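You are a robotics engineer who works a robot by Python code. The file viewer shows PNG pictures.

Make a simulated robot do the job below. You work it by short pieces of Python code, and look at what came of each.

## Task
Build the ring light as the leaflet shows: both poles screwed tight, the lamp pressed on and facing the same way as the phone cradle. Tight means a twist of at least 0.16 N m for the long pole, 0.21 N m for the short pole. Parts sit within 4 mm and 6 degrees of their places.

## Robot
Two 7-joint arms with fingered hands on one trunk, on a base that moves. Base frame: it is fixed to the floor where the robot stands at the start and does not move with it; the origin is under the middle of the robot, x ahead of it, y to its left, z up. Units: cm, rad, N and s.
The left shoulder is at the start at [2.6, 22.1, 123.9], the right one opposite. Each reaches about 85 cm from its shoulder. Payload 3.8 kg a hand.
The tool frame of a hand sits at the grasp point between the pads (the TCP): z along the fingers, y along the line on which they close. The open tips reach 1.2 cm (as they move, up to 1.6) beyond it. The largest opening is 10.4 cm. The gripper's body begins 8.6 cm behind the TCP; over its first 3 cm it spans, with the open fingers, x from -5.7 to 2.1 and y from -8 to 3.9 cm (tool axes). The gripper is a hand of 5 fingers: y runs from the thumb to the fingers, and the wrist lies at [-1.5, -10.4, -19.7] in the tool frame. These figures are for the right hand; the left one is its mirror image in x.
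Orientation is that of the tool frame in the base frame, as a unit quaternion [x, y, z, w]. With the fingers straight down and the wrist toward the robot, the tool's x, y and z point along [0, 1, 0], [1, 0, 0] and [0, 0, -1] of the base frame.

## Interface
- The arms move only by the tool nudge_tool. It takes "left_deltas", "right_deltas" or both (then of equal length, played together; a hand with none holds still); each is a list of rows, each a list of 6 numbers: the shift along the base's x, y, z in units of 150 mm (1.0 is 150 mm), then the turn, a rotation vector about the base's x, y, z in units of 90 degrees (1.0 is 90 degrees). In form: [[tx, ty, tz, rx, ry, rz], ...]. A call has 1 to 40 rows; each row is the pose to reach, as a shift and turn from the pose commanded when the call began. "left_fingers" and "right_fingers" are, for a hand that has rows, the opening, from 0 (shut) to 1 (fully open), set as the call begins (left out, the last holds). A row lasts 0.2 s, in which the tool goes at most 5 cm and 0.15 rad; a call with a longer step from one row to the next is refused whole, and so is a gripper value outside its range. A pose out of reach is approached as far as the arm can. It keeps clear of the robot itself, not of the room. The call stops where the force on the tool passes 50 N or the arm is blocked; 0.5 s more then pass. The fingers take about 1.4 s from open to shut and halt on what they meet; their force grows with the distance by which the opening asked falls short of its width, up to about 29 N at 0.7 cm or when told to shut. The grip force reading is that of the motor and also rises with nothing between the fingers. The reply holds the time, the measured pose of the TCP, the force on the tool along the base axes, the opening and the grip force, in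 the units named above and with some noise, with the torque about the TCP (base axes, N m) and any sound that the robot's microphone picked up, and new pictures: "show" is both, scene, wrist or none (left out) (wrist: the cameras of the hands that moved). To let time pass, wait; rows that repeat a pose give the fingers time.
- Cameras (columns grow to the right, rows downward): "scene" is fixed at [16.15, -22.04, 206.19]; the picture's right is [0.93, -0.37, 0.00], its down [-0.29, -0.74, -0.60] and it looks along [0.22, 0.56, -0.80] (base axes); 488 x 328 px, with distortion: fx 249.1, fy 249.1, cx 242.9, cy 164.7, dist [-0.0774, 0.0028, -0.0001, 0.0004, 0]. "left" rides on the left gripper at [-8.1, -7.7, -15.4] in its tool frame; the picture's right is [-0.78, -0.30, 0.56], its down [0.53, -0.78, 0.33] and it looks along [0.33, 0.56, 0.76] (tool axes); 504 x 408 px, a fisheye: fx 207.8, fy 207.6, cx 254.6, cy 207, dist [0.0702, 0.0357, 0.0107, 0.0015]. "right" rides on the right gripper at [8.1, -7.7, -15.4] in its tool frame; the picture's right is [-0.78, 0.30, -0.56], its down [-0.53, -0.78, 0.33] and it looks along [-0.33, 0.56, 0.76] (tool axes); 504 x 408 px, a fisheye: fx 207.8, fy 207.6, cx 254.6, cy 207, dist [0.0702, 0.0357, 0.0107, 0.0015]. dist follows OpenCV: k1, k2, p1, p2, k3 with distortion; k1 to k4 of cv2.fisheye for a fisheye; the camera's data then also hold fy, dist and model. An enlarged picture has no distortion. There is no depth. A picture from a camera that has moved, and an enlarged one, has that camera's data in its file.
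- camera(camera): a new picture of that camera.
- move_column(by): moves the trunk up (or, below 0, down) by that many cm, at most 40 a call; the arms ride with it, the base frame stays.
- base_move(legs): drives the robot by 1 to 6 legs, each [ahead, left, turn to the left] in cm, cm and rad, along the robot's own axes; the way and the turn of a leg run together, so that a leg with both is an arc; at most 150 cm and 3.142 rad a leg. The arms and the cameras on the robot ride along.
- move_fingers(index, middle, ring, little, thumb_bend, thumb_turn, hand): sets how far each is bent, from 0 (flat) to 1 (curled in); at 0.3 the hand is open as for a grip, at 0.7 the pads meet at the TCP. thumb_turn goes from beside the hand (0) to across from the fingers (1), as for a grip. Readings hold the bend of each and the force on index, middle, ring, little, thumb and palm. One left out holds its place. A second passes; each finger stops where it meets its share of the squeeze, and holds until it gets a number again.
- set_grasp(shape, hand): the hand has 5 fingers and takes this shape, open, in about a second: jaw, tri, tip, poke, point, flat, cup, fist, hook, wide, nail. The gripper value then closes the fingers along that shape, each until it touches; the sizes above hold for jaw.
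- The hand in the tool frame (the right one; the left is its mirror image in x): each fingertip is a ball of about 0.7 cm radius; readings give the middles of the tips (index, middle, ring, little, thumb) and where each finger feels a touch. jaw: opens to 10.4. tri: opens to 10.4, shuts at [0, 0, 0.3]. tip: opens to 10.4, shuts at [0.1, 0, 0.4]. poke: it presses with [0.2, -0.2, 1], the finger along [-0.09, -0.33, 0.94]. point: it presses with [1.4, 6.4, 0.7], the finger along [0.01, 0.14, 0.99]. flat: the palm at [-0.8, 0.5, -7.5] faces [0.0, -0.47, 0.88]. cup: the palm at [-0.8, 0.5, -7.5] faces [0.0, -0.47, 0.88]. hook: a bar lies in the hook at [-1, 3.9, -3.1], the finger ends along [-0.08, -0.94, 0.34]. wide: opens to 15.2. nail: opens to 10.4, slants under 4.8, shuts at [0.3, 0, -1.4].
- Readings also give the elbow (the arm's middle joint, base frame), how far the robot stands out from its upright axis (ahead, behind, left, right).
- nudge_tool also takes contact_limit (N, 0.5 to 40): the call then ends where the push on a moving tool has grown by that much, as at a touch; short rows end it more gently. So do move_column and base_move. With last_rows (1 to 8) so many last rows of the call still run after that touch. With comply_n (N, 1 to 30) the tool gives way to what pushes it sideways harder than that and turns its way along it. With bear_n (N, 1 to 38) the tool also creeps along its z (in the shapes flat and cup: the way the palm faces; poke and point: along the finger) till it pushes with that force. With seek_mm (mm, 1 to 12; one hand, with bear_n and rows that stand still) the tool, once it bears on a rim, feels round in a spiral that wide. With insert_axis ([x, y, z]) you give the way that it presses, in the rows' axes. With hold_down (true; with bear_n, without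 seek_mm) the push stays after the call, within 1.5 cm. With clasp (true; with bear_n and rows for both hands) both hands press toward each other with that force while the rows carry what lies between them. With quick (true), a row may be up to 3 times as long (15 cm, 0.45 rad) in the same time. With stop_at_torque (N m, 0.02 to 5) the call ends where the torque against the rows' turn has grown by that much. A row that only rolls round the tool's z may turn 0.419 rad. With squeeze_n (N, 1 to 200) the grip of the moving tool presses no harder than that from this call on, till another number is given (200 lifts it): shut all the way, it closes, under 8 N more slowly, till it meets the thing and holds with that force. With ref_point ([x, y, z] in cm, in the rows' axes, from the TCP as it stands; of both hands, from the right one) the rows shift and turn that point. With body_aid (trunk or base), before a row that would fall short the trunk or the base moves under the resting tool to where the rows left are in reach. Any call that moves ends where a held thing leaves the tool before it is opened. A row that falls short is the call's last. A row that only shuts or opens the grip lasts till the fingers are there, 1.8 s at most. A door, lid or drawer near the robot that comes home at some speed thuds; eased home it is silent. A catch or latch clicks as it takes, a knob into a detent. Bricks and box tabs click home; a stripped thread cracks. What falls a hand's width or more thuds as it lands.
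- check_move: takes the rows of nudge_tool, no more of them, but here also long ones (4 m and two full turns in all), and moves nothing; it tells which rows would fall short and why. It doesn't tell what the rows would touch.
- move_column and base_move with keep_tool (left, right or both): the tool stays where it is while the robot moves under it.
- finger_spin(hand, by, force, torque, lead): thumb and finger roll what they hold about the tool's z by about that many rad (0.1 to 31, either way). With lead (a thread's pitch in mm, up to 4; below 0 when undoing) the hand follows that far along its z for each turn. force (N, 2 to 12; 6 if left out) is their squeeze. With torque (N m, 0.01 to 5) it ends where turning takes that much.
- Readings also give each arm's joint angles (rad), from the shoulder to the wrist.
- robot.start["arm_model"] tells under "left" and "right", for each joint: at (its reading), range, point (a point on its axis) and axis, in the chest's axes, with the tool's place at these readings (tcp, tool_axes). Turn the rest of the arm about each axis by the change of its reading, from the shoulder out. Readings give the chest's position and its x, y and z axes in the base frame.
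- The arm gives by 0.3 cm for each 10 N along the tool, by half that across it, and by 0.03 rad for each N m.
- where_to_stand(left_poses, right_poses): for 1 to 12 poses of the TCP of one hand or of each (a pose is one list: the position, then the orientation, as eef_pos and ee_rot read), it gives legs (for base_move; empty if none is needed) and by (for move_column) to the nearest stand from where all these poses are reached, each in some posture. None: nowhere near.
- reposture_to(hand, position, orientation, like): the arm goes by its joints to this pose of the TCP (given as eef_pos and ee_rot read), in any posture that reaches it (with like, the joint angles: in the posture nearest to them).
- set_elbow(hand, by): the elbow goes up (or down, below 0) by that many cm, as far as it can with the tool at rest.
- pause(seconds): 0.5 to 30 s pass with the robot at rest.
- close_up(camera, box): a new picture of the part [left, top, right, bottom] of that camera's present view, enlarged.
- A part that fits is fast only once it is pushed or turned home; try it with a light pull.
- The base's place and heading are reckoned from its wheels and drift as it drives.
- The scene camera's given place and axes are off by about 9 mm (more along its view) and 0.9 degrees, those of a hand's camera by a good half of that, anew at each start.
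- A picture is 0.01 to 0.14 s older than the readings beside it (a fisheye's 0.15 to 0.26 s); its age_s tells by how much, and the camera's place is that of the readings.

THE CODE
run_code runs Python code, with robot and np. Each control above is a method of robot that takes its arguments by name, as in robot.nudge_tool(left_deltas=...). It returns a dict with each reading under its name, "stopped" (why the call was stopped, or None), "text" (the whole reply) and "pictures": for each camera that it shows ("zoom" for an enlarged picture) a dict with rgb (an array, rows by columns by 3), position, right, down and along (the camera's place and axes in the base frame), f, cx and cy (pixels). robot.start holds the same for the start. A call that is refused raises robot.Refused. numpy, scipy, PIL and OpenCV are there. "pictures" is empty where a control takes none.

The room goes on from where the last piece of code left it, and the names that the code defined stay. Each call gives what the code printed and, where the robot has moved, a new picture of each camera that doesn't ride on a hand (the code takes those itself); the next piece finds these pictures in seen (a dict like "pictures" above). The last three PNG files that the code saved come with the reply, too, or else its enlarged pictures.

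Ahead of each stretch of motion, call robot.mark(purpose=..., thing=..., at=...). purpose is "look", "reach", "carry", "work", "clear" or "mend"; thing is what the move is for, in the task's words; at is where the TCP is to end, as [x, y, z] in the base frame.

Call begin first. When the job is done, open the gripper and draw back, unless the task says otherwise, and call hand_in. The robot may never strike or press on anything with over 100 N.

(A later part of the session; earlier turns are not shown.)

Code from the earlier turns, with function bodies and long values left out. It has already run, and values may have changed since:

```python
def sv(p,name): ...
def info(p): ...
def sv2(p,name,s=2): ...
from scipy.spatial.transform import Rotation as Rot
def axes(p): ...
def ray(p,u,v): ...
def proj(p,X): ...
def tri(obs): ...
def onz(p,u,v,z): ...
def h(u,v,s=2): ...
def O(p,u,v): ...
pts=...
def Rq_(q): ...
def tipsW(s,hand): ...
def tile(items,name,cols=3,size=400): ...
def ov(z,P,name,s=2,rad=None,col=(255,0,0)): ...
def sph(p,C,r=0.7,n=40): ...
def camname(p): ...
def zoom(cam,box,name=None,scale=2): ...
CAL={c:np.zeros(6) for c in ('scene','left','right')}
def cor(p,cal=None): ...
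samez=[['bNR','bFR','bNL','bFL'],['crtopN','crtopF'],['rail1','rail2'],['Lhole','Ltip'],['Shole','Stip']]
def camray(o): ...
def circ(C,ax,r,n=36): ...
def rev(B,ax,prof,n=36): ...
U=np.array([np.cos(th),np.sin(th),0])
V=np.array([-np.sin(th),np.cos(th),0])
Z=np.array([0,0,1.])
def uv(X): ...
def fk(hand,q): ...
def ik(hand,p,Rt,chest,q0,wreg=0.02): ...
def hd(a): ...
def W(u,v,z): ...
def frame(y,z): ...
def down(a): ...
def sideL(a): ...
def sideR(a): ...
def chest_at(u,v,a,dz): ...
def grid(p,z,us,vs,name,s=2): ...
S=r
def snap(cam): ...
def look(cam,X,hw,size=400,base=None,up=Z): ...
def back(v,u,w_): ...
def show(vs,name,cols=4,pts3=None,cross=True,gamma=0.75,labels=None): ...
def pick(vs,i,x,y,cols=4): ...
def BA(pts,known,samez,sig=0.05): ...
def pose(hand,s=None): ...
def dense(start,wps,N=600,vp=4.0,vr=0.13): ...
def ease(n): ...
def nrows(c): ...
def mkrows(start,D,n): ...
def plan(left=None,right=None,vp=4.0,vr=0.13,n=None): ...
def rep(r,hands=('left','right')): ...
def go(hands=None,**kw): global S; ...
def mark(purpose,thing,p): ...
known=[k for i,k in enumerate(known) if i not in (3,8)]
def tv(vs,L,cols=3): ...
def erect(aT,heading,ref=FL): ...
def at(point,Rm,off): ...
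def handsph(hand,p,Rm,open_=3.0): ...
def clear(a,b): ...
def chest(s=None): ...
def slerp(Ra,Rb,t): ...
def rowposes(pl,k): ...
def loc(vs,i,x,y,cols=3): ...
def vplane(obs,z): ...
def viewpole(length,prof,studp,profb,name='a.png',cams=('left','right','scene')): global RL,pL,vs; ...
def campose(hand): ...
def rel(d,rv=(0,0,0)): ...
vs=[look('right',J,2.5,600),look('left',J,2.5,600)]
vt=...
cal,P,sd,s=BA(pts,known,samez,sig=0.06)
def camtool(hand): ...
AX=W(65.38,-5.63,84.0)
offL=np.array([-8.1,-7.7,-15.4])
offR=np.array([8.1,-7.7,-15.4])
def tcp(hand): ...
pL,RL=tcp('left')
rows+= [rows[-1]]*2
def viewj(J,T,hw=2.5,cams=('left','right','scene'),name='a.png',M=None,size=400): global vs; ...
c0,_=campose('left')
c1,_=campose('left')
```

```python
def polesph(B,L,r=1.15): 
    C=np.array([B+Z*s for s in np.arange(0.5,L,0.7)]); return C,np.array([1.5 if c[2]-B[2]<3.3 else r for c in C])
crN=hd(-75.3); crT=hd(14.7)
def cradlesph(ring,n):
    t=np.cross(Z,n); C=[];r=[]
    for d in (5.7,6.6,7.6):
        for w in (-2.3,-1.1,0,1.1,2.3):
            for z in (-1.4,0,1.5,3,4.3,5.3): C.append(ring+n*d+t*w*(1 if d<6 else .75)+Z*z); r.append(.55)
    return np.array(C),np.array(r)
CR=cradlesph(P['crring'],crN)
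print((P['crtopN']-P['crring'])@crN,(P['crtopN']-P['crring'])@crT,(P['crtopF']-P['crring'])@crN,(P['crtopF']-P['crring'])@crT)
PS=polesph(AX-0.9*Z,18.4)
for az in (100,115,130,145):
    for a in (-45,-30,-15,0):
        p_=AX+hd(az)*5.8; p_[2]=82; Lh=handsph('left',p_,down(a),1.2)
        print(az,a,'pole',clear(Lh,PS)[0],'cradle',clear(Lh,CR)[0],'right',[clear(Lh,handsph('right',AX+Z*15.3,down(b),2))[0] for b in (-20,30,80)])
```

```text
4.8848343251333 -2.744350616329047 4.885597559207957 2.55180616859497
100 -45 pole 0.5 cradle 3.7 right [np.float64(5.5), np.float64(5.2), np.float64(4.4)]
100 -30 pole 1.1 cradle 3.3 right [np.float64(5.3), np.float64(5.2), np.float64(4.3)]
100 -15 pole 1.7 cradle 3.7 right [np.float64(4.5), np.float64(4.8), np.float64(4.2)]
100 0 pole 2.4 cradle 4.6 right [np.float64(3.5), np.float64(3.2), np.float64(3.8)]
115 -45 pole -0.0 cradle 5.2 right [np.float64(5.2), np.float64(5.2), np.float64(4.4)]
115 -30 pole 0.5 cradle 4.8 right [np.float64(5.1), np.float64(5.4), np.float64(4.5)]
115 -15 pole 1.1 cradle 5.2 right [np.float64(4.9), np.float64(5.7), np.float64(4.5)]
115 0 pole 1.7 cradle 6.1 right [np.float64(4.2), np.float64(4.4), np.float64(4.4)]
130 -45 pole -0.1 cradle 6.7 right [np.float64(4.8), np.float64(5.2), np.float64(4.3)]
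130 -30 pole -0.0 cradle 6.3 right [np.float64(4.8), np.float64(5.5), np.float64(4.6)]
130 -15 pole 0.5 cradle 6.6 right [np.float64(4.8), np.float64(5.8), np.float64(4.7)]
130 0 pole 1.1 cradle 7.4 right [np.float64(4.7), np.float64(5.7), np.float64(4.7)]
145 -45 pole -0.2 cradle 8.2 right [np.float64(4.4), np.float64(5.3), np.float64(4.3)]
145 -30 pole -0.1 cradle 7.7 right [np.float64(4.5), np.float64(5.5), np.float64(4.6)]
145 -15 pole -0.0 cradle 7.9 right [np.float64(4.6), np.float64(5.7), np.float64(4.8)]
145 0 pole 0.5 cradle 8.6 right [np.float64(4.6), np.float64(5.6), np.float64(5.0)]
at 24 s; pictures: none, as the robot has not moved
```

```python
pL,RL=pose('left')
BP=AX+hd(108)*5.9; BP[2]=84.0
w1=(pL+hd(52)*7.0+Z*0.5,RL); w2=(W(66.0,2.5,91.5),slerp(RL,down(0),.5)); w3=(BP+W(0,1,3),slerp(RL,down(0),.92)); w4=(BP,down(0))
pl=plan(left=[w1,w2,w3,w4])
for a in rowposes(pl,'left'):
    Lh=handsph('left',*a,3.6); Lc=handsph('left',*a,1.3)
    print(uv(a[0]),clear(Lh,PS),clear(Lc,PS),clear(Lh,CR)[0],clear(Lh,handsph('right',*pose('right'),3.4))[0])
print(robot.check_move(**pl)['text'])
```

```text
[65.25 -5.85 92.19] (np.float64(1.5), 10, 11) (np.float64(-0.7), 10, 12) 6.8 7.1
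[67.71 -2.77 92.47] (np.float64(2.3), 13, 14) (np.float64(1.1), 13, 13) 5.9 9.9
[68.28 -0.98 92.48] (np.float64(3.3), 13, 14) (np.float64(2.7), 13, 13) 4.2 11.6
[68.02  0.22 92.36] (np.float64(3.8), 13, 13) (np.float64(3.6), 13, 13) 3.4 13.0
[67.45  1.26 92.15] (np.float64(4.3), 13, 13) (np.float64(4.2), 13, 12) 3.3 14.3
[66.75  2.03 91.88] (np.float64(4.7), 13, 12) (np.float64(4.8), 13, 12) 3.3 15.2
[66.1   2.46 91.56] (np.float64(5.0), 13, 11) (np.float64(5.1), 13, 11) 3.7 15.8
[65.51  2.53 91.11] (np.float64(5.1), 13, 10) (np.float64(5.2), 13, 10) 4.1 16.1
[64.81  2.31 90.33] (np.float64(4.9), 13, 9) (np.float64(5.0), 13, 9) 4.4 16.3
[64.15  1.87 89.18] (np.float64(4.6), 13, 7) (np.float64(4.7), 13, 8) 4.7 16.4
[63.66  1.23 87.63] (np.float64(3.9), 13, 4) (np.float64(3.9), 13, 4) 4.8 14.9
[63.53  0.47 85.51] (np.float64(2.8), 5, 14) (np.float64(2.8), 5, 14) 4.2 13.6
[ 6.356e+01 -2.000e-02  8.400e+01] (np.float64(2.1), 5, 12) (np.float64(2.1), 5, 12) 4.1 13.0
every row is in reach
left fingertips at the last pose, as now bent (base frame): [[61.0, 18.0, 83.7], [60.5, 19.5, 83.9], [60.7, 21.4, 84.2], [59.4, 22.7, 85.4], [60.4, 18.5, 84.0]]
at 24 s; pictures: scene
```

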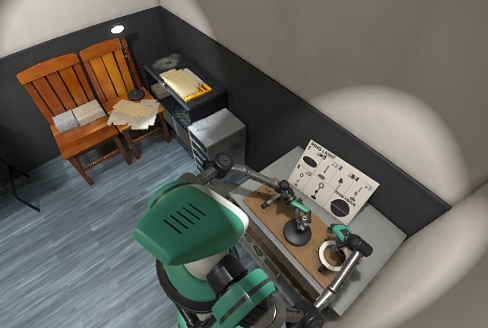

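```python
mark('clear','long pole',w1[0])
go(left_deltas=[[0]*6],left_fingers=0.55)
viewj(AX-0.7*Z,AX+17.5*Z)
```

```text
t 25.8 stopped: None
left uvz [63.87 -7.55 92.04] y [ 0.67  -0.72   0.183] z [-0.503 -0.621 -0.601] F [ 0.7  0.2 -0.5] T [ 0.02 -0.01  0.01] gap 5.65 grip 0.1
   ff [0.1, 0.0, 0.1, 0.1, 0.0, 0.0] tips [[-0.55, 3.64, 0.37], [1.04, 3.46, 0.42], [2.7, 3.7, 0.05], [4.29, 3.86, -1.23], [-0.07, -3.67, 0.34]] q [1.354, 0.361, -1.855, 1.14, -0.143, 0.67, 2.311] el [ 45.48  32.42 115.22]
  > left_mean force: [-0.97, 0.36, -0.05]
  > right_mean force: [-0.06, -0.05, -0.07]
  > left joints allow a turn about the tool's z of: [0.524, -0.698]
at 26 s; pictures: scene, a.png
```

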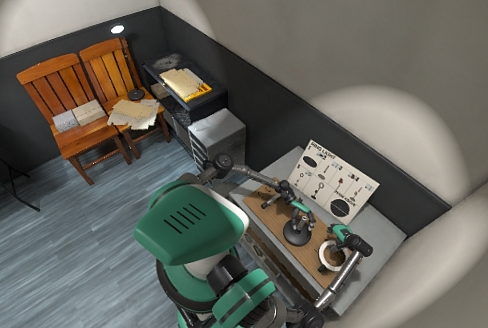

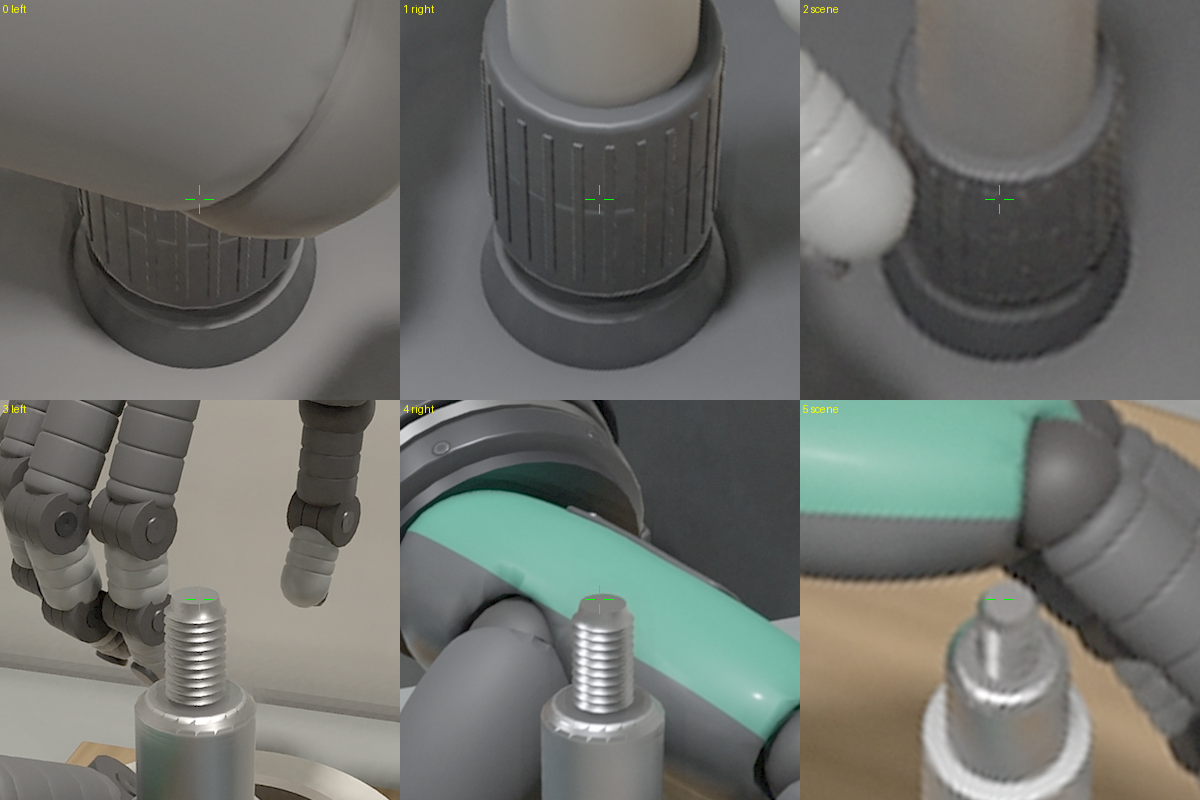

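```python
mark('reach','long pole',AX+Z*15.2)
r=robot.set_grasp(shape='tip',hand='right'); S=r; rep(r,['right']); print(r['right_bend'])
b=snap('left'); pR,RR=pose('right')
show([look('left',pR+Z*3,9,500,b),look('right',pR+Z*2,8,500)],'a.png',cross=False,pts3=np.vstack([sph(cor(b),c,.7,16) for c in tipsW(S,'right')]))
```

```text
t 26.7 stopped: None
right uvz [ 68.98 -20.97  95.1 ] y [ 0.501  0.865 -0.001] z [-0.005  0.002 -1.   ] F [ 1.1 -0.8  0.4] T [-0.03 -0.    0.  ] gap 10.07 grip 0.1
   ff [0.1, 0.0, 0.1, 0.0, 0.0, 0.1] tips [[0.05, 5.61, 0.32], [-0.92, -0.4, -4.48], [-2.41, -0.76, -5.31], [-3.71, -0.85, -5.79], [-0.06, -5.89, 0.22]] q [0.618, 0.569, -0.223, 1.531, 1.138, -1.525, -0.778] el [ 33.94 -34.33 104.05]
[0.32, 0.92, 0.93, 0.94, 0.3, 0.97]
at 27 s; pictures: scene, a.png
```

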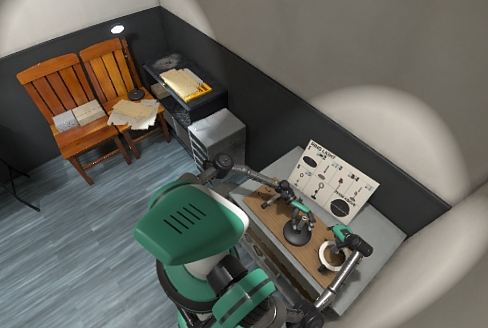

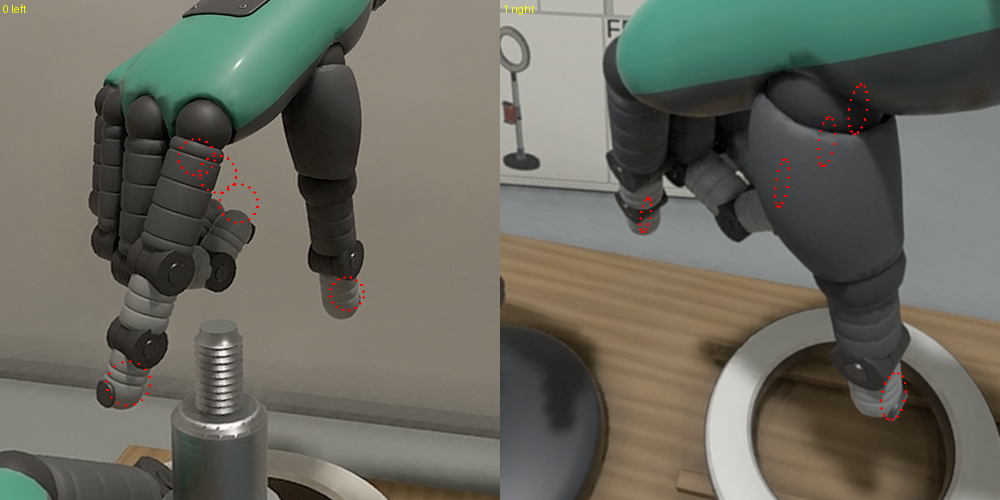

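```python
TOP=W(65.40,-5.63,101.45)
Rs=down(45); sp=TOP-Rs@np.array([0.05,0,-1.95])
pl=plan(left=[w1,w2,w3,w4],right=[(W(68,-18,101.5),down(56)),(W(66.2,-10,105),down(48)),(sp+Z*4.5,Rs)])
for a,b in zip(rowposes(pl,'left'),rowposes(pl,'right')):
    Lh=handsph('left',*a,3.6); Rh=handsph('right',*b,4)
    print(uv(a[0]),uv(b[0]),clear(Lh,Rh)[0],clear(Rh,PS)[0])
ok=robot.check_move(**pl)['text']; print(ok[:200])
if ok.startswith('every row'):
    mark('reach','base and long pole',sp)
    go(**pl,right_fingers=0.35)
    viewj(AX-0.7*Z,AX+17.5*Z,hw=5)
```

```text
[65.27 -5.89 92.21] [ 68.89 -20.77  96.05] 6.9 9.6
[67.7  -2.78 92.48] [ 68.69 -20.25  97.74] 9.8 9.1
[68.28 -0.99 92.48] [ 68.46 -19.54  99.34] 11.6 8.5
[68.03  0.22 92.36] [ 68.18 -18.6  100.82] 12.7 7.9
[67.45  1.25 92.15] [ 67.83 -17.38 102.05] 13.2 7.2
[66.75  2.03 91.88] [ 67.47 -15.95 103.05] 13.4 6.0
[66.1   2.46 91.56] [ 67.12 -14.42 103.87] 13.2 4.9
[65.51  2.53 91.11] [ 66.77 -12.8  104.5 ] 11.7 3.9
[64.81  2.32 90.33] [ 66.42 -11.11 104.91] 10.1 3.2
[64.15  1.87 89.18] [ 66.08  -9.37 104.98] 8.3 2.6
[63.66  1.23 87.63] [ 65.77  -7.65 104.69] 5.9 2.4
[63.53  0.47 85.51] [ 65.54  -6.32 104.27] 4.1 2.6
[ 6.356e+01 -2.000e-02  8.400e+01] [ 65.44  -5.67 104.  ] 4.2 2.8
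every row is in reach
left fingertips at the last pose, as now bent (base frame): [[64.2, 19.1, 83.6], [63.6, 20.7, 83.6], [63.4, 22.2, 83.9], [63.0, 23.8, 85.2], [57.1, 17.5, 83.7]]
right fingertips 
t 30.6 stopped: None
left uvz [ 6.328e+01 -8.000e-02  8.411e+01] y [ 1.    -0.007 -0.002] z [-0.002 -0.001 -1.   ] F [-0.2  0.5  0.1] T [-0.03 -0.02  0.  ] gap 5.68 grip 0.1
   ff [0.1, 0.0, 0.0, 0.1, 0.0, 0.0] tips [[-0.55, 3.64, 0.37], [1.04, 3.46, 0.42], [2.7, 3.7, 0.05], [4.29, 3.86, -1.23], [-0.07, -3.67, 0.34]] q [1.689, 0.15, -2.243, 1.66, 0.792, -1.005, 1.951] el [ 47.71  27.16 124.18]
right uvz [ 65.4   -5.61 103.87] y [ 0.704  0.71  -0.003] z [-0.    -0.004 -1.   ] F [-0.5  0.1 -0.2] T [-0.02 -0.04  0.01] gap 3.61 grip 0.0
   ff [0.0, 0.1, 0.1, 0.0, 0.0, 0.0] tips [[0.01, 2.46, 0.35], [-0.84, -0.39, -4.71], [-2.47, -0.74, -5.5], [-3.69, -0.86, -6.21], [0.05, -2.61, 0.29]] q [0.721, 0.391, -0.433, 1.897, 0.824, -1.63, -0.075] el [ 37.47 -29.49 104.19]
  > left joints allow a turn about the tool's z of: [1.047, -1.222]
  > right joints allow a turn about the tool's z of: [1.047, -2.967]
at 31 s; pictures: scene, a.png
```

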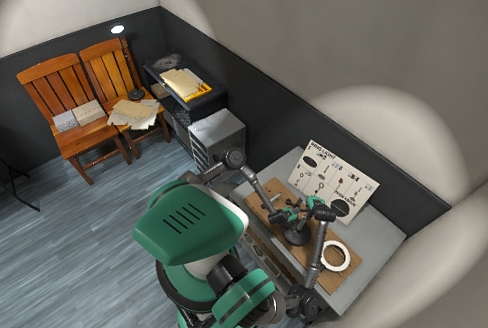

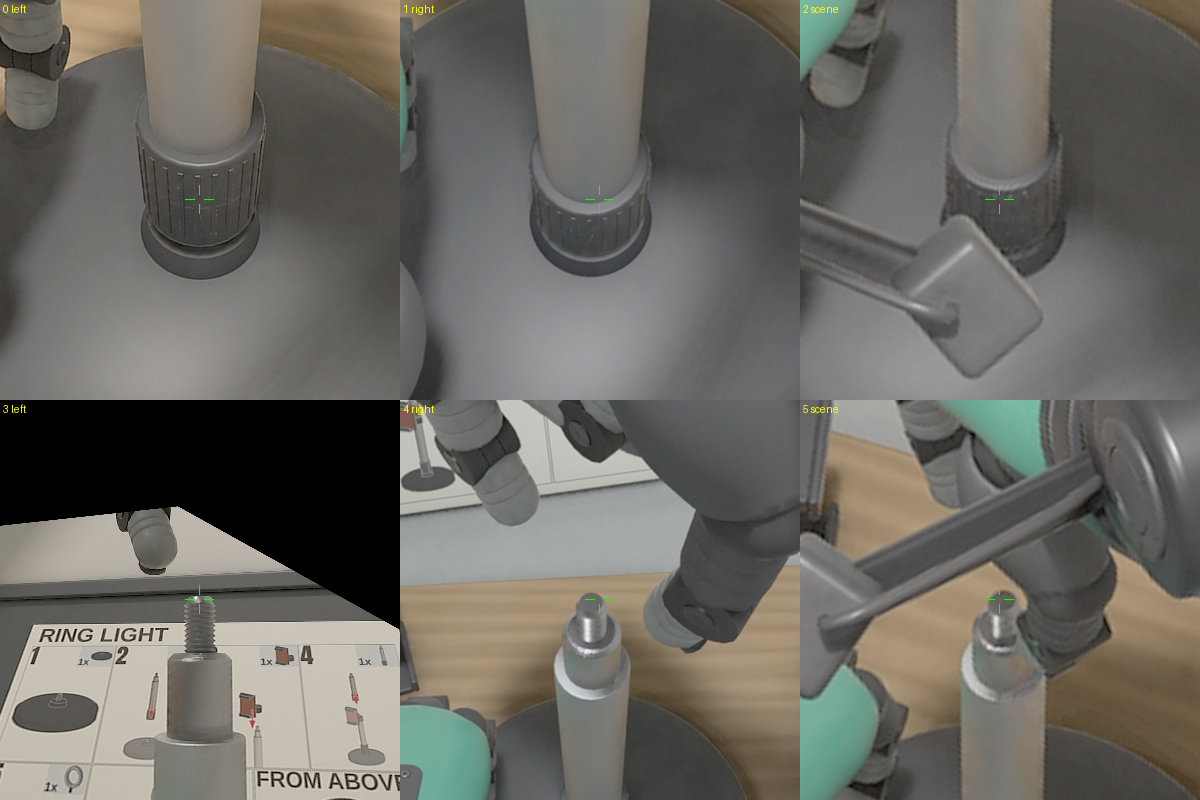

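```python
mark('reach','base and long pole',sp)
go(**plan(left=[(W(63.4,-0.05,82.7),down(0))],right=[(sp+W(0,.1,0),Rs)],vp=1.8),left_fingers=0.15)
mark('work','base',W(63.4,-0.05,82.0))
go(left_deltas=[[0]*6]*3,bear_n=14,hold_down=True)
viewj(AX-0.7*Z,AX+16*Z,hw=4,cams=('left','right'),size=500)
```

```text
t 31.6 stopped: None
left uvz [6.343e+01 3.000e-02 8.306e+01] y [ 1.     0.003 -0.006] z [-0.006 -0.002 -1.   ] F [-4.6 -0.1  6.7] T [-0.01  0.22 -0.04] gap 1.81 grip 0.0
   ff [0.1, 0.0, 0.1, 0.1, 7.0, 0.0] tips [[-0.59, 1.34, 0.47], [1.0, 1.56, 0.39], [2.73, 1.58, 0.17], [4.36, 1.73, -1.22], [0.0, -2.1, 0.42]] q [1.606, 0.187, -2.175, 1.632, 0.745, -1.042, 1.901] el [ 47.72  28.04 121.5 ]
right uvz [65.39 -5.53 99.57] y [0.711 0.703 0.006] z [ 0.005  0.004 -1.   ] F [-0.4 -0.9 -0.4] T [-0.   -0.01 -0.02] gap 3.61 grip 0.0
   ff [0.1, 0.0, 0.0, 0.0, 0.1, 0.1] tips [[0.01, 2.46, 0.35], [-0.84, -0.39, -4.71], [-2.47, -0.74, -5.5], [-3.69, -0.86, -6.21], [0.05, -2.61, 0.29]] q [0.632, 0.408, -0.449, 1.892, 0.785, -1.531, -0.103] el [ 35.51 -29.72 102.11]
  > left_touch: [-, -, -, -, [-0.26, -2.43, 1.25]]
  > left joints allow a turn about the tool's z of: [1.047, -1.047]
  > right joints allow a turn about the tool's z of: [1.571, -2.967]
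t 32.8 stopped: None
left uvz [ 6.376e+01 -1.000e-02  8.289e+01] y [1.    0.005 0.007] z [ 0.007 -0.002 -1.   ] F [ 1.1  0.4 15.1] T [-0.02  0.03  0.02] gap 1.38 grip 0.0
   ff [4.4, 2.0, 0.0, 0.1, 8.8, 0.0] tips [[-0.59, 1.33, 0.38], [1.0, 1.56, 0.39], [2.73, 1.58, 0.17], [4.36, 1.71, -1.24], [0.01, -1.21, 0.16]] q [1.6, 0.185, -2.176, 1.625, 0.728, -1.042, 1.908] el [ 47.92  27.59 121.58]
  > left_mean force: [-0.54, 0.83, 12.58]
  > left_touch: [[-1.04, 1.4, 1.25], [0.79, 1.35, 1.2], -, -, [-0.44, -1.41, 1.21]]
  > right_mean force: [-0.1, 0.38, 0.05]
  > left joints allow a turn about the tool's z of: [1.047, -1.047]
at 33 s; pictures: scene, a.png
```

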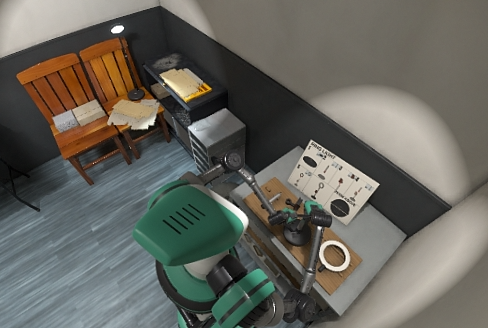

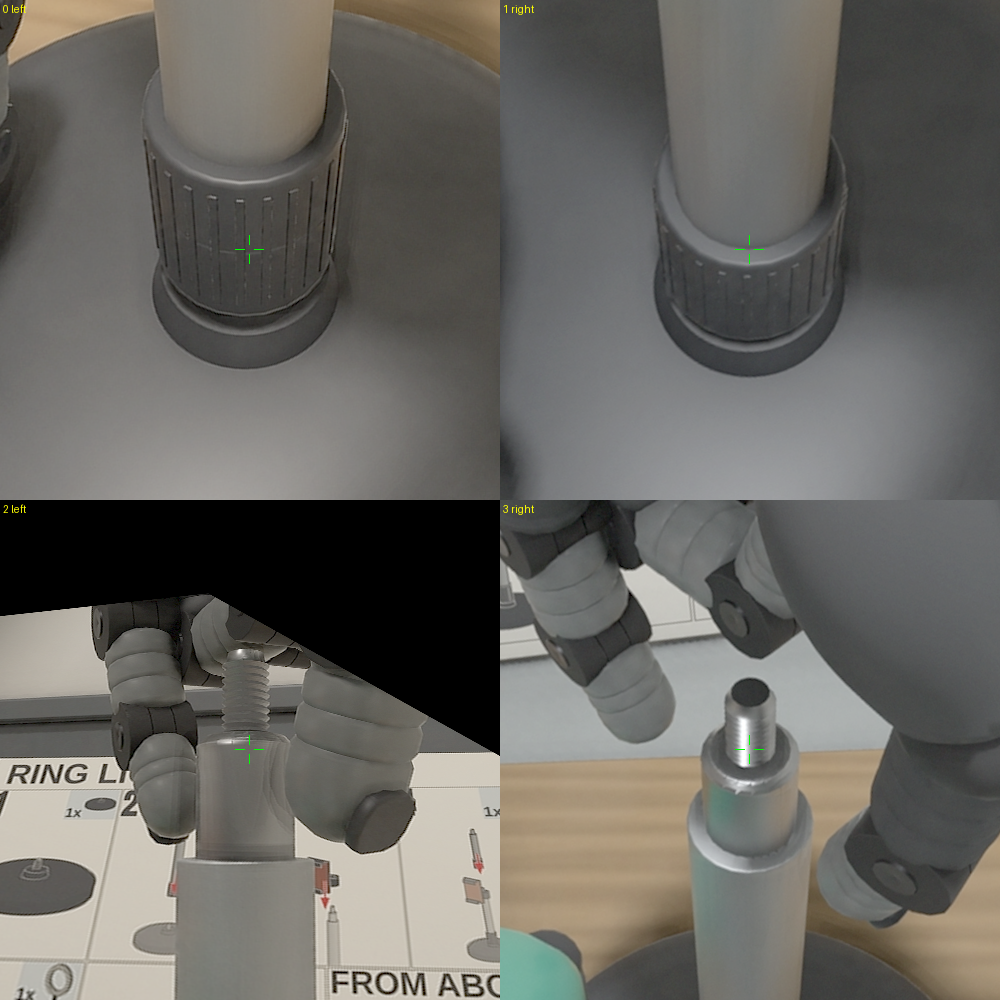

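```python
mark('work','long pole',sp-0.5*Z)
r=robot.finger_spin(hand='right',by=7.0,force=7,torque=0.25,lead=1.5); S=r; rep(r)
viewj(AX-0.7*Z,AX+16*Z,hw=4,cams=('left','right'),size=500)
```

```text
t 56.2 stopped: None
left uvz [63.67 -0.09 82.9 ] y [1.    0.005 0.002] z [ 0.002 -0.003 -1.   ] F [-0.7 -0.2 13.7] T [-0.06  0.19 -0.04] gap 1.37 grip 0.0
   ff [2.1, 0.1, 0.0, 0.0, 11.3, 0.0] tips [[-0.66, 1.41, 0.41], [1.0, 1.56, 0.39], [2.73, 1.58, 0.17], [4.36, 1.71, -1.24], [0.07, -1.62, 0.26]] q [1.6, 0.187, -2.169, 1.627, 0.735, -1.045, 1.901] el [ 47.58  27.94 121.28]
right uvz [65.4  -5.57 99.53] y [0.711 0.703 0.006] z [ 0.005  0.004 -1.   ] F [-0.4  0.1 -1.2] T [0.01 0.02 0.01] gap 2.15 grip 0.1
   ff [0.0, 0.0, 0.0, 0.1, 0.0, 0.1] tips [[0.49, 1.48, 0.38], [-0.78, -0.3, -5.05], [-2.44, -0.76, -5.71], [-3.77, -0.66, -6.54], [-0.52, -1.88, 0.29]] q [0.63, 0.408, -0.449, 1.892, 0.785, -1.529, -0.103] el [ 35.65 -29.71 102.1 ]
  > left_mean force: [2.11, 0.96, 14.74]
  > left_touch: [[-1.07, 1.49, 1.24], -, -, -, [-0.34, -1.95, 1.15]]
  > right_mean force: [0.26, 0.51, 0.05]
  > fingers rolled: 6.946
  > strokes: 10
at 56 s; pictures: scene, a.png
```

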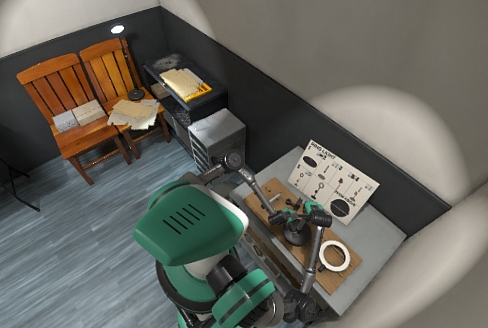

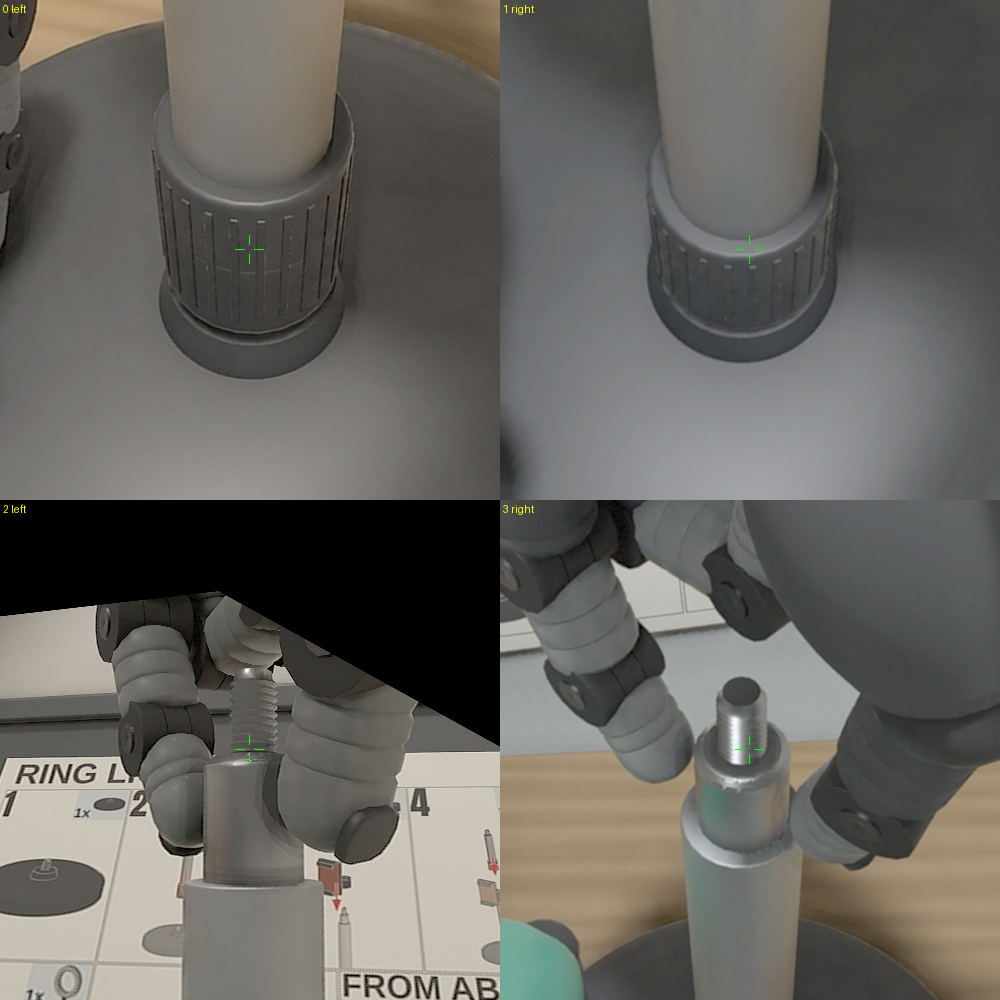

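```python
go(right_deltas=[rel([0,0,-.2])])
r=robot.finger_spin(hand='right',by=20.0,force=8,torque=0.25,lead=1.5); S=r; rep(r)
viewj(AX-0.7*Z,AX+16*Z,hw=4,cams=('left','right'),size=500)
```

```text
t 57.8 stopped: None
right uvz [65.57 -5.57 99.29] y [0.711 0.703 0.006] z [ 0.005  0.004 -1.   ] F [-0.3 -0.9  0.6] T [ 0.01 -0.01 -0.01] gap 2.19 grip 0.0
   ff [0.0, 0.0, 0.0, 0.1, 0.1, 0.1] tips [[-0.01, 1.71, 0.36], [-0.82, -0.45, -4.66], [-2.56, -0.68, -5.57], [-3.63, -0.8, -6.18], [-0.01, -1.82, 0.27]] q [0.628, 0.408, -0.449, 1.887, 0.785, -1.524, -0.106] el [ 35.68 -29.68 102.43]
  > left_touch: [[-1.05, 1.62, 1.16], -, -, -, [-0.33, -1.92, 1.19]]
  > right joints allow a turn about the tool's z of: [1.571, -2.967]
t 128.8 stopped: the grip shut on nothing
left uvz [63.56 -0.28 82.91] y [1.    0.005 0.005] z [ 0.005 -0.006 -1.   ] F [ 1.  -2.  13.9] T [-0.13  0.01 -0.01] gap 1.61 grip 0.1
   ff [6.9, 0.0, 0.1, 0.1, 7.2, 0.0] tips [[-0.6, 1.44, 0.39], [1.0, 1.56, 0.39], [2.73, 1.58, 0.17], [4.36, 1.71, -1.24], [0.05, -1.52, 0.32]] q [1.593, 0.185, -2.168, 1.621, 0.73, -1.045, 1.901] el [ 47.5   27.82 120.97]
right uvz [66.07 -5.09 99.16] y [-0.774  0.633  0.011] z [-0.01   0.005 -1.   ] F [ 0.6  4.9 -0.7] T [ 0.03 -0.01 -0.02] gap 0.11 grip 19.6
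   ff [0.0, 0.0, 0.1, 0.1, 0.0, 0.1] tips [[0.16, 0.88, 0.42], [-0.85, -0.25, -5.26], [-2.52, -0.73, -5.95], [-3.45, -0.8, -6.59], [-0.19, 0.07, 0.02]] q [1.295, 0.297, -1.061, 0.956, 1.721, -1.881, -1.768] el [ 46.11 -25.49 116.04]
  > left_mean force: [-0.42, -1.26, 13.81]
  > left_touch: [[-1.01, 1.5, 1.18], -, -, -, [-0.37, -1.8, 1.17]]
  > right_mean force: [0.18, 4.44, -0.05]
  > fingers rolled: 14.504
  > strokes: 19
  > stopped: the grip shut on nothing
at 129 s; pictures: scene, a.png
```

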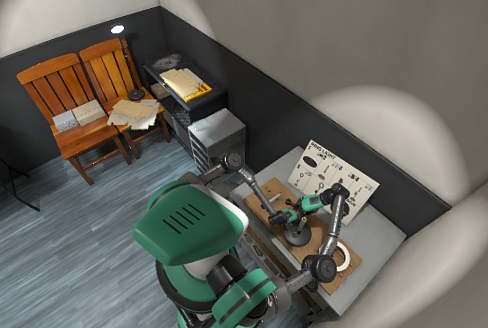

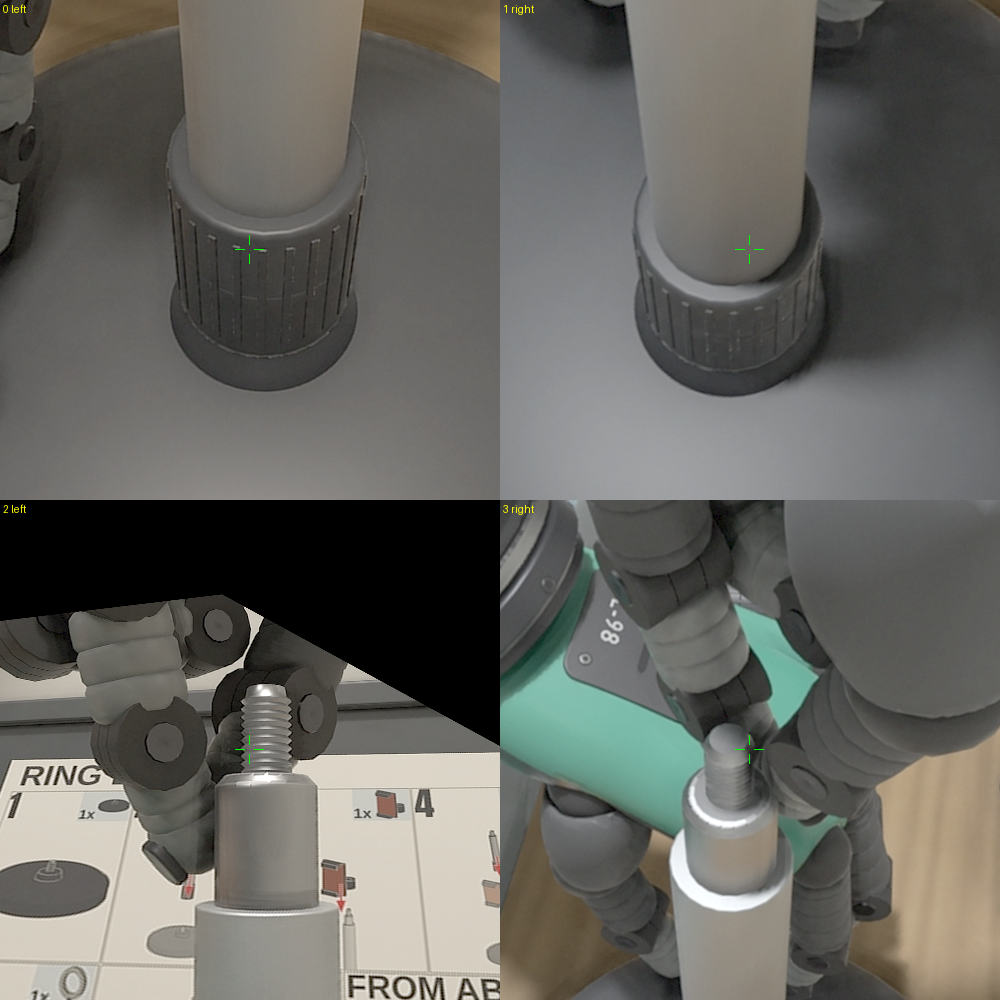

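```python
mark('mend','long pole',W(65.4,-5.7,102.6))
go(right_deltas=[[0]*6],right_fingers=0.35)
pl=plan(right=[(W(65.6,-5.5,101.0),down(128)),(W(65.4,-5.7,102.7),down(62))])
print(robot.check_move(**pl)['text'][:100])
go(**pl)
r=robot.set_grasp(shape='tri',hand='right'); S=r; rep(r); print(r['right_bend'])
viewj(AX-1.5*Z,AX+16.9*Z,hw=2.5)
```

```text
t 130.4 stopped: None
right uvz [66.11 -5.14 99.17] y [-0.773  0.634  0.009] z [-0.009  0.003 -1.   ] F [-0.2 -0.6  0.4] T [ 0.03 -0.01  0.01] gap 3.8 grip 0.1
   ff [0.0, 0.0, 0.1, 0.0, 0.0, 0.0] tips [[0.02, 2.62, 0.42], [-0.92, -0.44, -4.64], [-2.53, -0.71, -5.54], [-3.63, -0.8, -6.29], [0.06, -2.61, 0.22]] q [1.295, 0.297, -1.061, 0.958, 1.721, -1.883, -1.766] el [ 45.88 -25.27 115.51]
  > left_mean force: [0.46, -0.26, 15.06]
  > left_touch: [[-0.98, 1.58, 1.18], -, -, -, [-0.41, -1.8, 1.18]]
  > right_mean force: [-0.03, 1.24, -0.31]
  > right joints allow a turn about the tool's z of: [4.538, -1.222]
every row is in reach
right fingertips at the last pose, as now bent (base frame): [[64.7, 16.2, 102
t 133.2 stopped: None
right uvz [ 65.39  -5.93 102.76] y [0.464 0.886 0.   ] z [ 0.002 -0.001 -1.   ] F [-1.5  0.9 -0.6] T [ 0.03  0.   -0.03] gap 3.8 grip 0.1
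   ff [0.0, 0.0, 0.0, 0.0, 0.0, 0.1] tips [[0.02, 2.62, 0.42], [-0.92, -0.44, -4.64], [-2.53, -0.71, -5.54], [-3.63, -0.8, -6.29], [0.06, -2.61, 0.22]] q [1.084, 0.756, -0.932, 1.787, 1.377, -1.248, -0.236] el [ 38.99 -37.84 113.14]
  > left_touch: [[-1.01, 1.59, 1.2], -, -, -, [-0.38, -1.94, 1.2]]
  > right joints allow a turn about the tool's z of: [3.142, -2.618]
t 134.1 stopped: None
left uvz [63.7  -0.26 82.87] y [1.    0.007 0.005] z [ 0.005 -0.006 -1.   ] F [ 3.1 -0.9 13.4] T [-0.11  0.1   0.01] gap 1.74 grip 0.2
   ff [3.4, 0.1, 0.1, 0.0, 9.9, 0.0] tips [[-0.65, 1.45, 0.46], [1.0, 1.56, 0.39], [2.73, 1.58, 0.17], [4.36, 1.71, -1.24], [-0.04, -1.67, 0.28]] q [1.597, 0.188, -2.166, 1.625, 0.73, -1.049, 1.899] el [ 47.59  27.75 121.22]
right uvz [ 65.44  -5.9  102.75] y [0.464 0.886 0.   ] z [ 0.002 -0.001 -1.   ] F [-0.5  0.4  0. ] T [0.   0.   0.01] gap 10.15 grip 0.1
   ff [0.1, 0.1, 0.1, 0.1, 0.0, 0.0] tips [[0.85, 5.74, 0.3], [-0.87, 5.3, 0.51], [-2.53, -0.71, -5.54], [-3.63, -0.8, -6.29], [0.03, -5.92, 0.19]] q [1.086, 0.754, -0.93, 1.785, 1.375, -1.248, -0.237] el [ 38.99 -37.84 113.14]
  > left_touch: [[-0.99, 1.42, 1.17], -, -, -, [-0.45, -1.86, 1.23]]
[0.31, 0.34, 0.95, 0.96, 0.3, 0.97]
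at 134 s; pictures: scene, a.png
```

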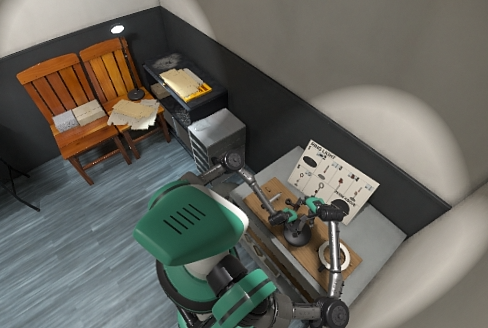

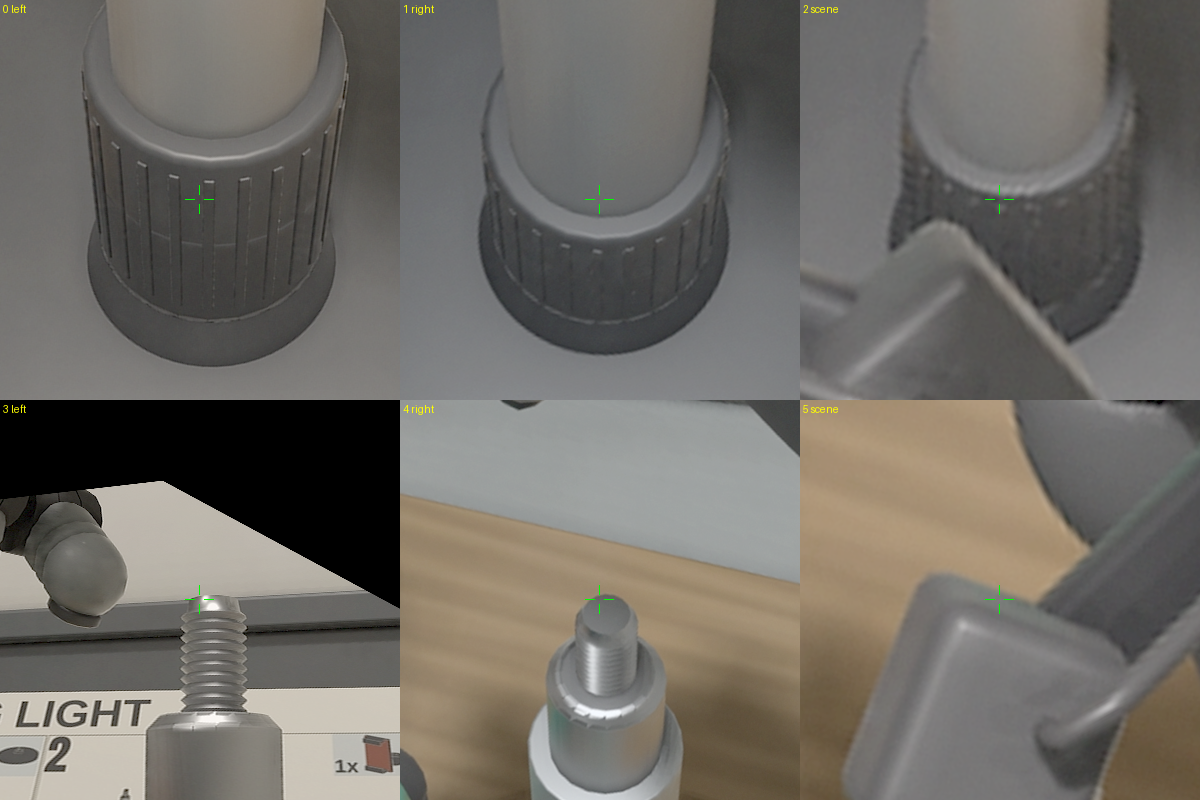

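```python
T_,e=tv(vs,[(3,214,597),(4,606,614)]); print(uv(T_),e)
AX=W(65.27,-5.79,82.5)
Rs=down(62); g=AX+Z*14.35-Rs@np.array([0,0.1,0])
mark('mend','long pole',g)
go(**plan(right=[(g,Rs)],vp=1.3),right_fingers=0.4)
pR,RR=pose('right'); b=snap('right'); v=look('right',AX+Z*15,4,500,b)
show([v,look('left',AX+Z*15,4,500)],'a.png',pts3=np.vstack([rev(AX,Z,[(15.1,1.1),(17.0,.8),(18.4,.3)])]+[sph(cor(b),c,.6,16) for c in tipsW(S,'right')[[0,1,4]]]))
```

```text
[ 65.21  -5.81 100.88] [0.05, 0.05]
t 135.8 stopped: None
right uvz [65.08 -5.84 96.64] y [0.475 0.88  0.   ] z [ 0.002 -0.001 -1.   ] F [-0.   0.9 -0.6] T [0.01 0.02 0.01] gap 3.88 grip 0.0
   ff [0.1, 0.0, 0.1, 0.0, 0.0, 0.1] tips [[0.82, 2.63, 0.39], [-0.9, 2.64, 0.46], [-2.52, -0.72, -5.58], [-3.63, -0.8, -6.29], [-0.03, -2.72, 0.27]] q [0.995, 0.768, -0.988, 1.772, 1.318, -1.129, -0.267] el [ 37.51 -37.68 111.38]
  > left_touch: [[-1.01, 1.48, 1.16], -, -, -, [-0.42, -1.71, 1.21]]
  > right joints allow a turn about the tool's z of: [3.142, -2.618]
at 136 s; pictures: scene, a.png
```

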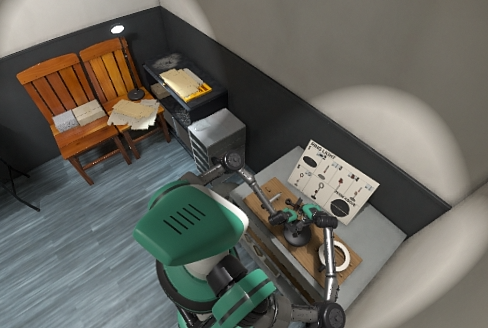

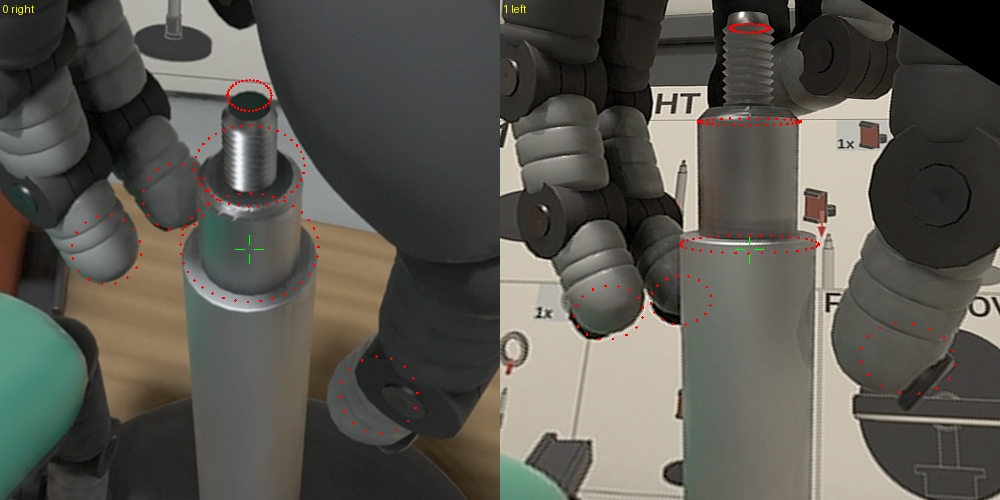

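```python
go(hands=['left','right'],right_deltas=[[0]*6]*3,right_fingers=0.0,comply_n=3)
```

```text
t 137.8 stopped: None
left uvz [63.66 -0.25 82.88] y [1.    0.007 0.005] z [ 0.005 -0.004 -1.   ] F [ 2.6 -0.5 12.6] T [-0.09 -0.05  0.06] gap 1.65 grip 0.1
   ff [5.6, 0.1, 0.0, 0.0, 7.2, 0.0] tips [[-0.59, 1.46, 0.43], [1.0, 1.56, 0.39], [2.73, 1.58, 0.17], [4.36, 1.71, -1.24], [0.01, -1.53, 0.28]] q [1.597, 0.188, -2.166, 1.625, 0.733, -1.049, 1.897] el [ 47.59  27.75 121.22]
right uvz [64.97 -5.79 96.61] y [0.475 0.88  0.002] z [ 0.003  0.001 -1.   ] F [-1.4 -1.2  0.8] T [ 0.02 -0.02 -0.06] gap 0.98 grip 28.9
   ff [15.7, 20.0, 0.1, 0.0, 27.1, 0.0] tips [[1.02, 1.07, 0.37], [-0.6, 1.36, 0.36], [-2.51, -0.72, -6.04], [-3.62, -0.83, -6.67], [-0.02, -1.6, 0.4]] q [0.993, 0.77, -0.99, 1.777, 1.314, -1.127, -0.265] el [ 37.82 -37.92 111.49]
  > left_mean force: [2.09, -0.23, 13.74]
  > left_touch: [[-0.95, 1.51, 1.15], -, -, -, [-0.35, -1.91, 1.22]]
  > right_mean force: [-0.35, -1.0, 0.06]
  > right_touch: [[0.7, 0.73, 0.33], [-0.36, 0.95, 0.49], -, -, [-0.07, -1.17, 0.3]]
  > right joints allow a turn about the tool's z of: [3.142, -2.618]
at 138 s; pictures: scene
```

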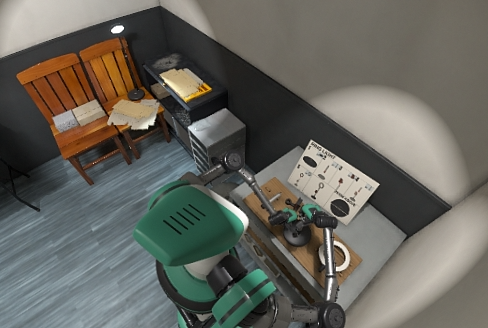

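```python
mark('work','long pole',pose('right')[0])
vb=[look('left',AX+Z*1.2,2,400)]
go(hands=['left','right'],right_deltas=[rel([0,0,0],[0,0,-.03*i]) for i in range(1,28)],stop_at_torque=0.24)
vb.append(look('left',AX+Z*1.2,2,400)); show(vb,'a.png',gamma=.55)
print(np.degrees(np.arctan2(pose('right')[1][:,1]@V,pose('right')[1][:,1]@U)))
```

```text
t 145.0 stopped: stopped in row 20 (right hand): the torque grew by the amount asked; the commanded pose is now the measured one
left uvz [63.78 -0.31 82.92] y [1.    0.007 0.002] z [ 0.002 -0.003 -1.   ] F [ 0.   0.7 15.6] T [-0.11  0.23  0.02] gap 1.66 grip 0.2
   ff [1.8, 0.0, 0.0, 0.0, 14.4, 0.1] tips [[-0.59, 1.46, 0.43], [1.0, 1.56, 0.39], [2.73, 1.58, 0.17], [4.36, 1.71, -1.24], [0.02, -1.72, 0.32]] q [1.597, 0.19, -2.162, 1.625, 0.735, -1.049, 1.895] el [ 47.83  27.92 121.33]
right uvz [65.15 -5.51 96.59] y [0.867 0.499 0.001] z [-0.004  0.008 -1.   ] F [ 1.3 -0.5 -0.2] T [-0.01  0.02  0.05] gap 1.02 grip 29.5
   ff [27.8, 14.8, 0.1, 0.0, 30.5, 0.0] tips [[0.14, 1.19, 0.32], [-0.74, 1.25, 0.37], [-2.47, -0.44, -6.5], [-3.66, -0.61, -7.07], [-0.61, -1.7, 0.24]] q [0.941, 0.766, -0.997, 1.95, 0.852, -1.208, 0.494] el [ 37.12 -37.92 110.42]
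  > left_touch: [[-0.96, 1.53, 1.14], -, -, -, [-0.31, -2.07, 1.15]]
  > right_touch: [[0.01, 0.9, 0.35], [-0.62, 0.95, 0.3], -, -, [-0.52, -1.29, 0.23]]
  > right joints allow a turn about the tool's z of: [2.618, -3.142]
  > stopped in row 20 (right hand): the torque grew by the amount asked; the commanded pose is now the measured one
29.935720864347996
at 145 s; pictures: scene, a.png
```

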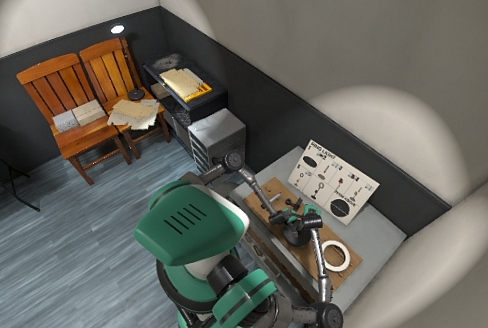

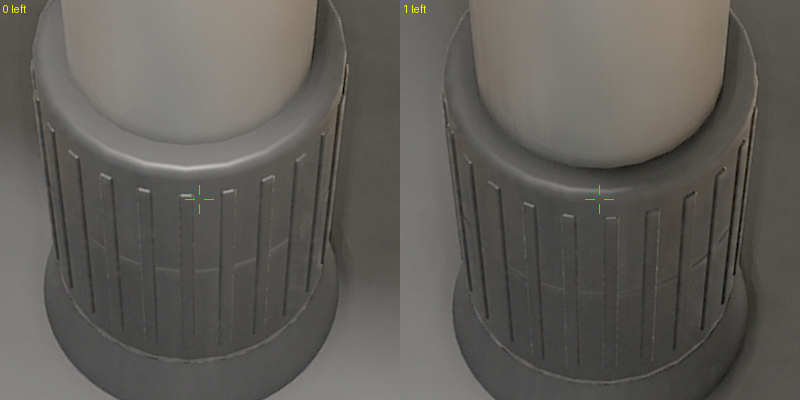

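```python
def heading(hand): 
    y=pose(hand)[1][:,1]; return round(np.degrees(np.arctan2(y@V,y@U)),1)
go(hands=['left','right'],right_deltas=[rel([0,0,0],[0,0,-.03*i]) for i in range(1,16)],stop_at_torque=0.23)
vb.append(look('left',AX+Z*1.2,2,400)); show(vb,'a.png',gamma=.55); print(heading('right'))
```

```text
t 149.3 stopped: None
left uvz [63.59 -0.22 82.97] y [ 1.     0.005 -0.002] z [-0.002 -0.004 -1.   ] F [-1.1  1.1 14. ] T [-0.07  0.28  0.  ] gap 1.54 grip 0.0
   ff [0.1, 0.1, 0.0, 0.1, 15.5, 0.0] tips [[-0.58, 1.46, 0.41], [1.0, 1.56, 0.39], [2.73, 1.58, 0.17], [4.36, 1.71, -1.24], [-0.04, -1.46, 0.36]] q [1.597, 0.19, -2.162, 1.627, 0.738, -1.049, 1.892] el [ 47.6   27.84 121.08]
right uvz [65.09 -5.72 96.65] y [ 0.997  0.081 -0.003] z [-0.003  0.007 -1.   ] F [-0.6 -4.8  0.3] T [ 0.   -0.06  0.22] gap 0.92 grip 29.4
   ff [22.8, 9.9, 0.0, 0.0, 35.5, 0.0] tips [[0.71, 1.18, 0.33], [-0.92, 1.19, 0.28], [-2.47, -0.44, -6.5], [-3.66, -0.61, -7.07], [-0.63, -1.54, 0.15]] q [0.92, 0.667, -1.011, 1.991, 0.562, -1.477, 0.972] el [ 38.06 -35.25 109.2 ]
  > left_touch: [-, -, -, -, [-0.51, -1.67, 1.25]]
  > right_touch: [[0.59, 0.72, 0.31], [-0.62, 0.7, 0.54], -, -, [-0.45, -1.2, 0.24]]
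  > right joints allow a turn about the tool's z of: [2.094, -3.665]
4.7
at 149 s; pictures: scene, a.png
```

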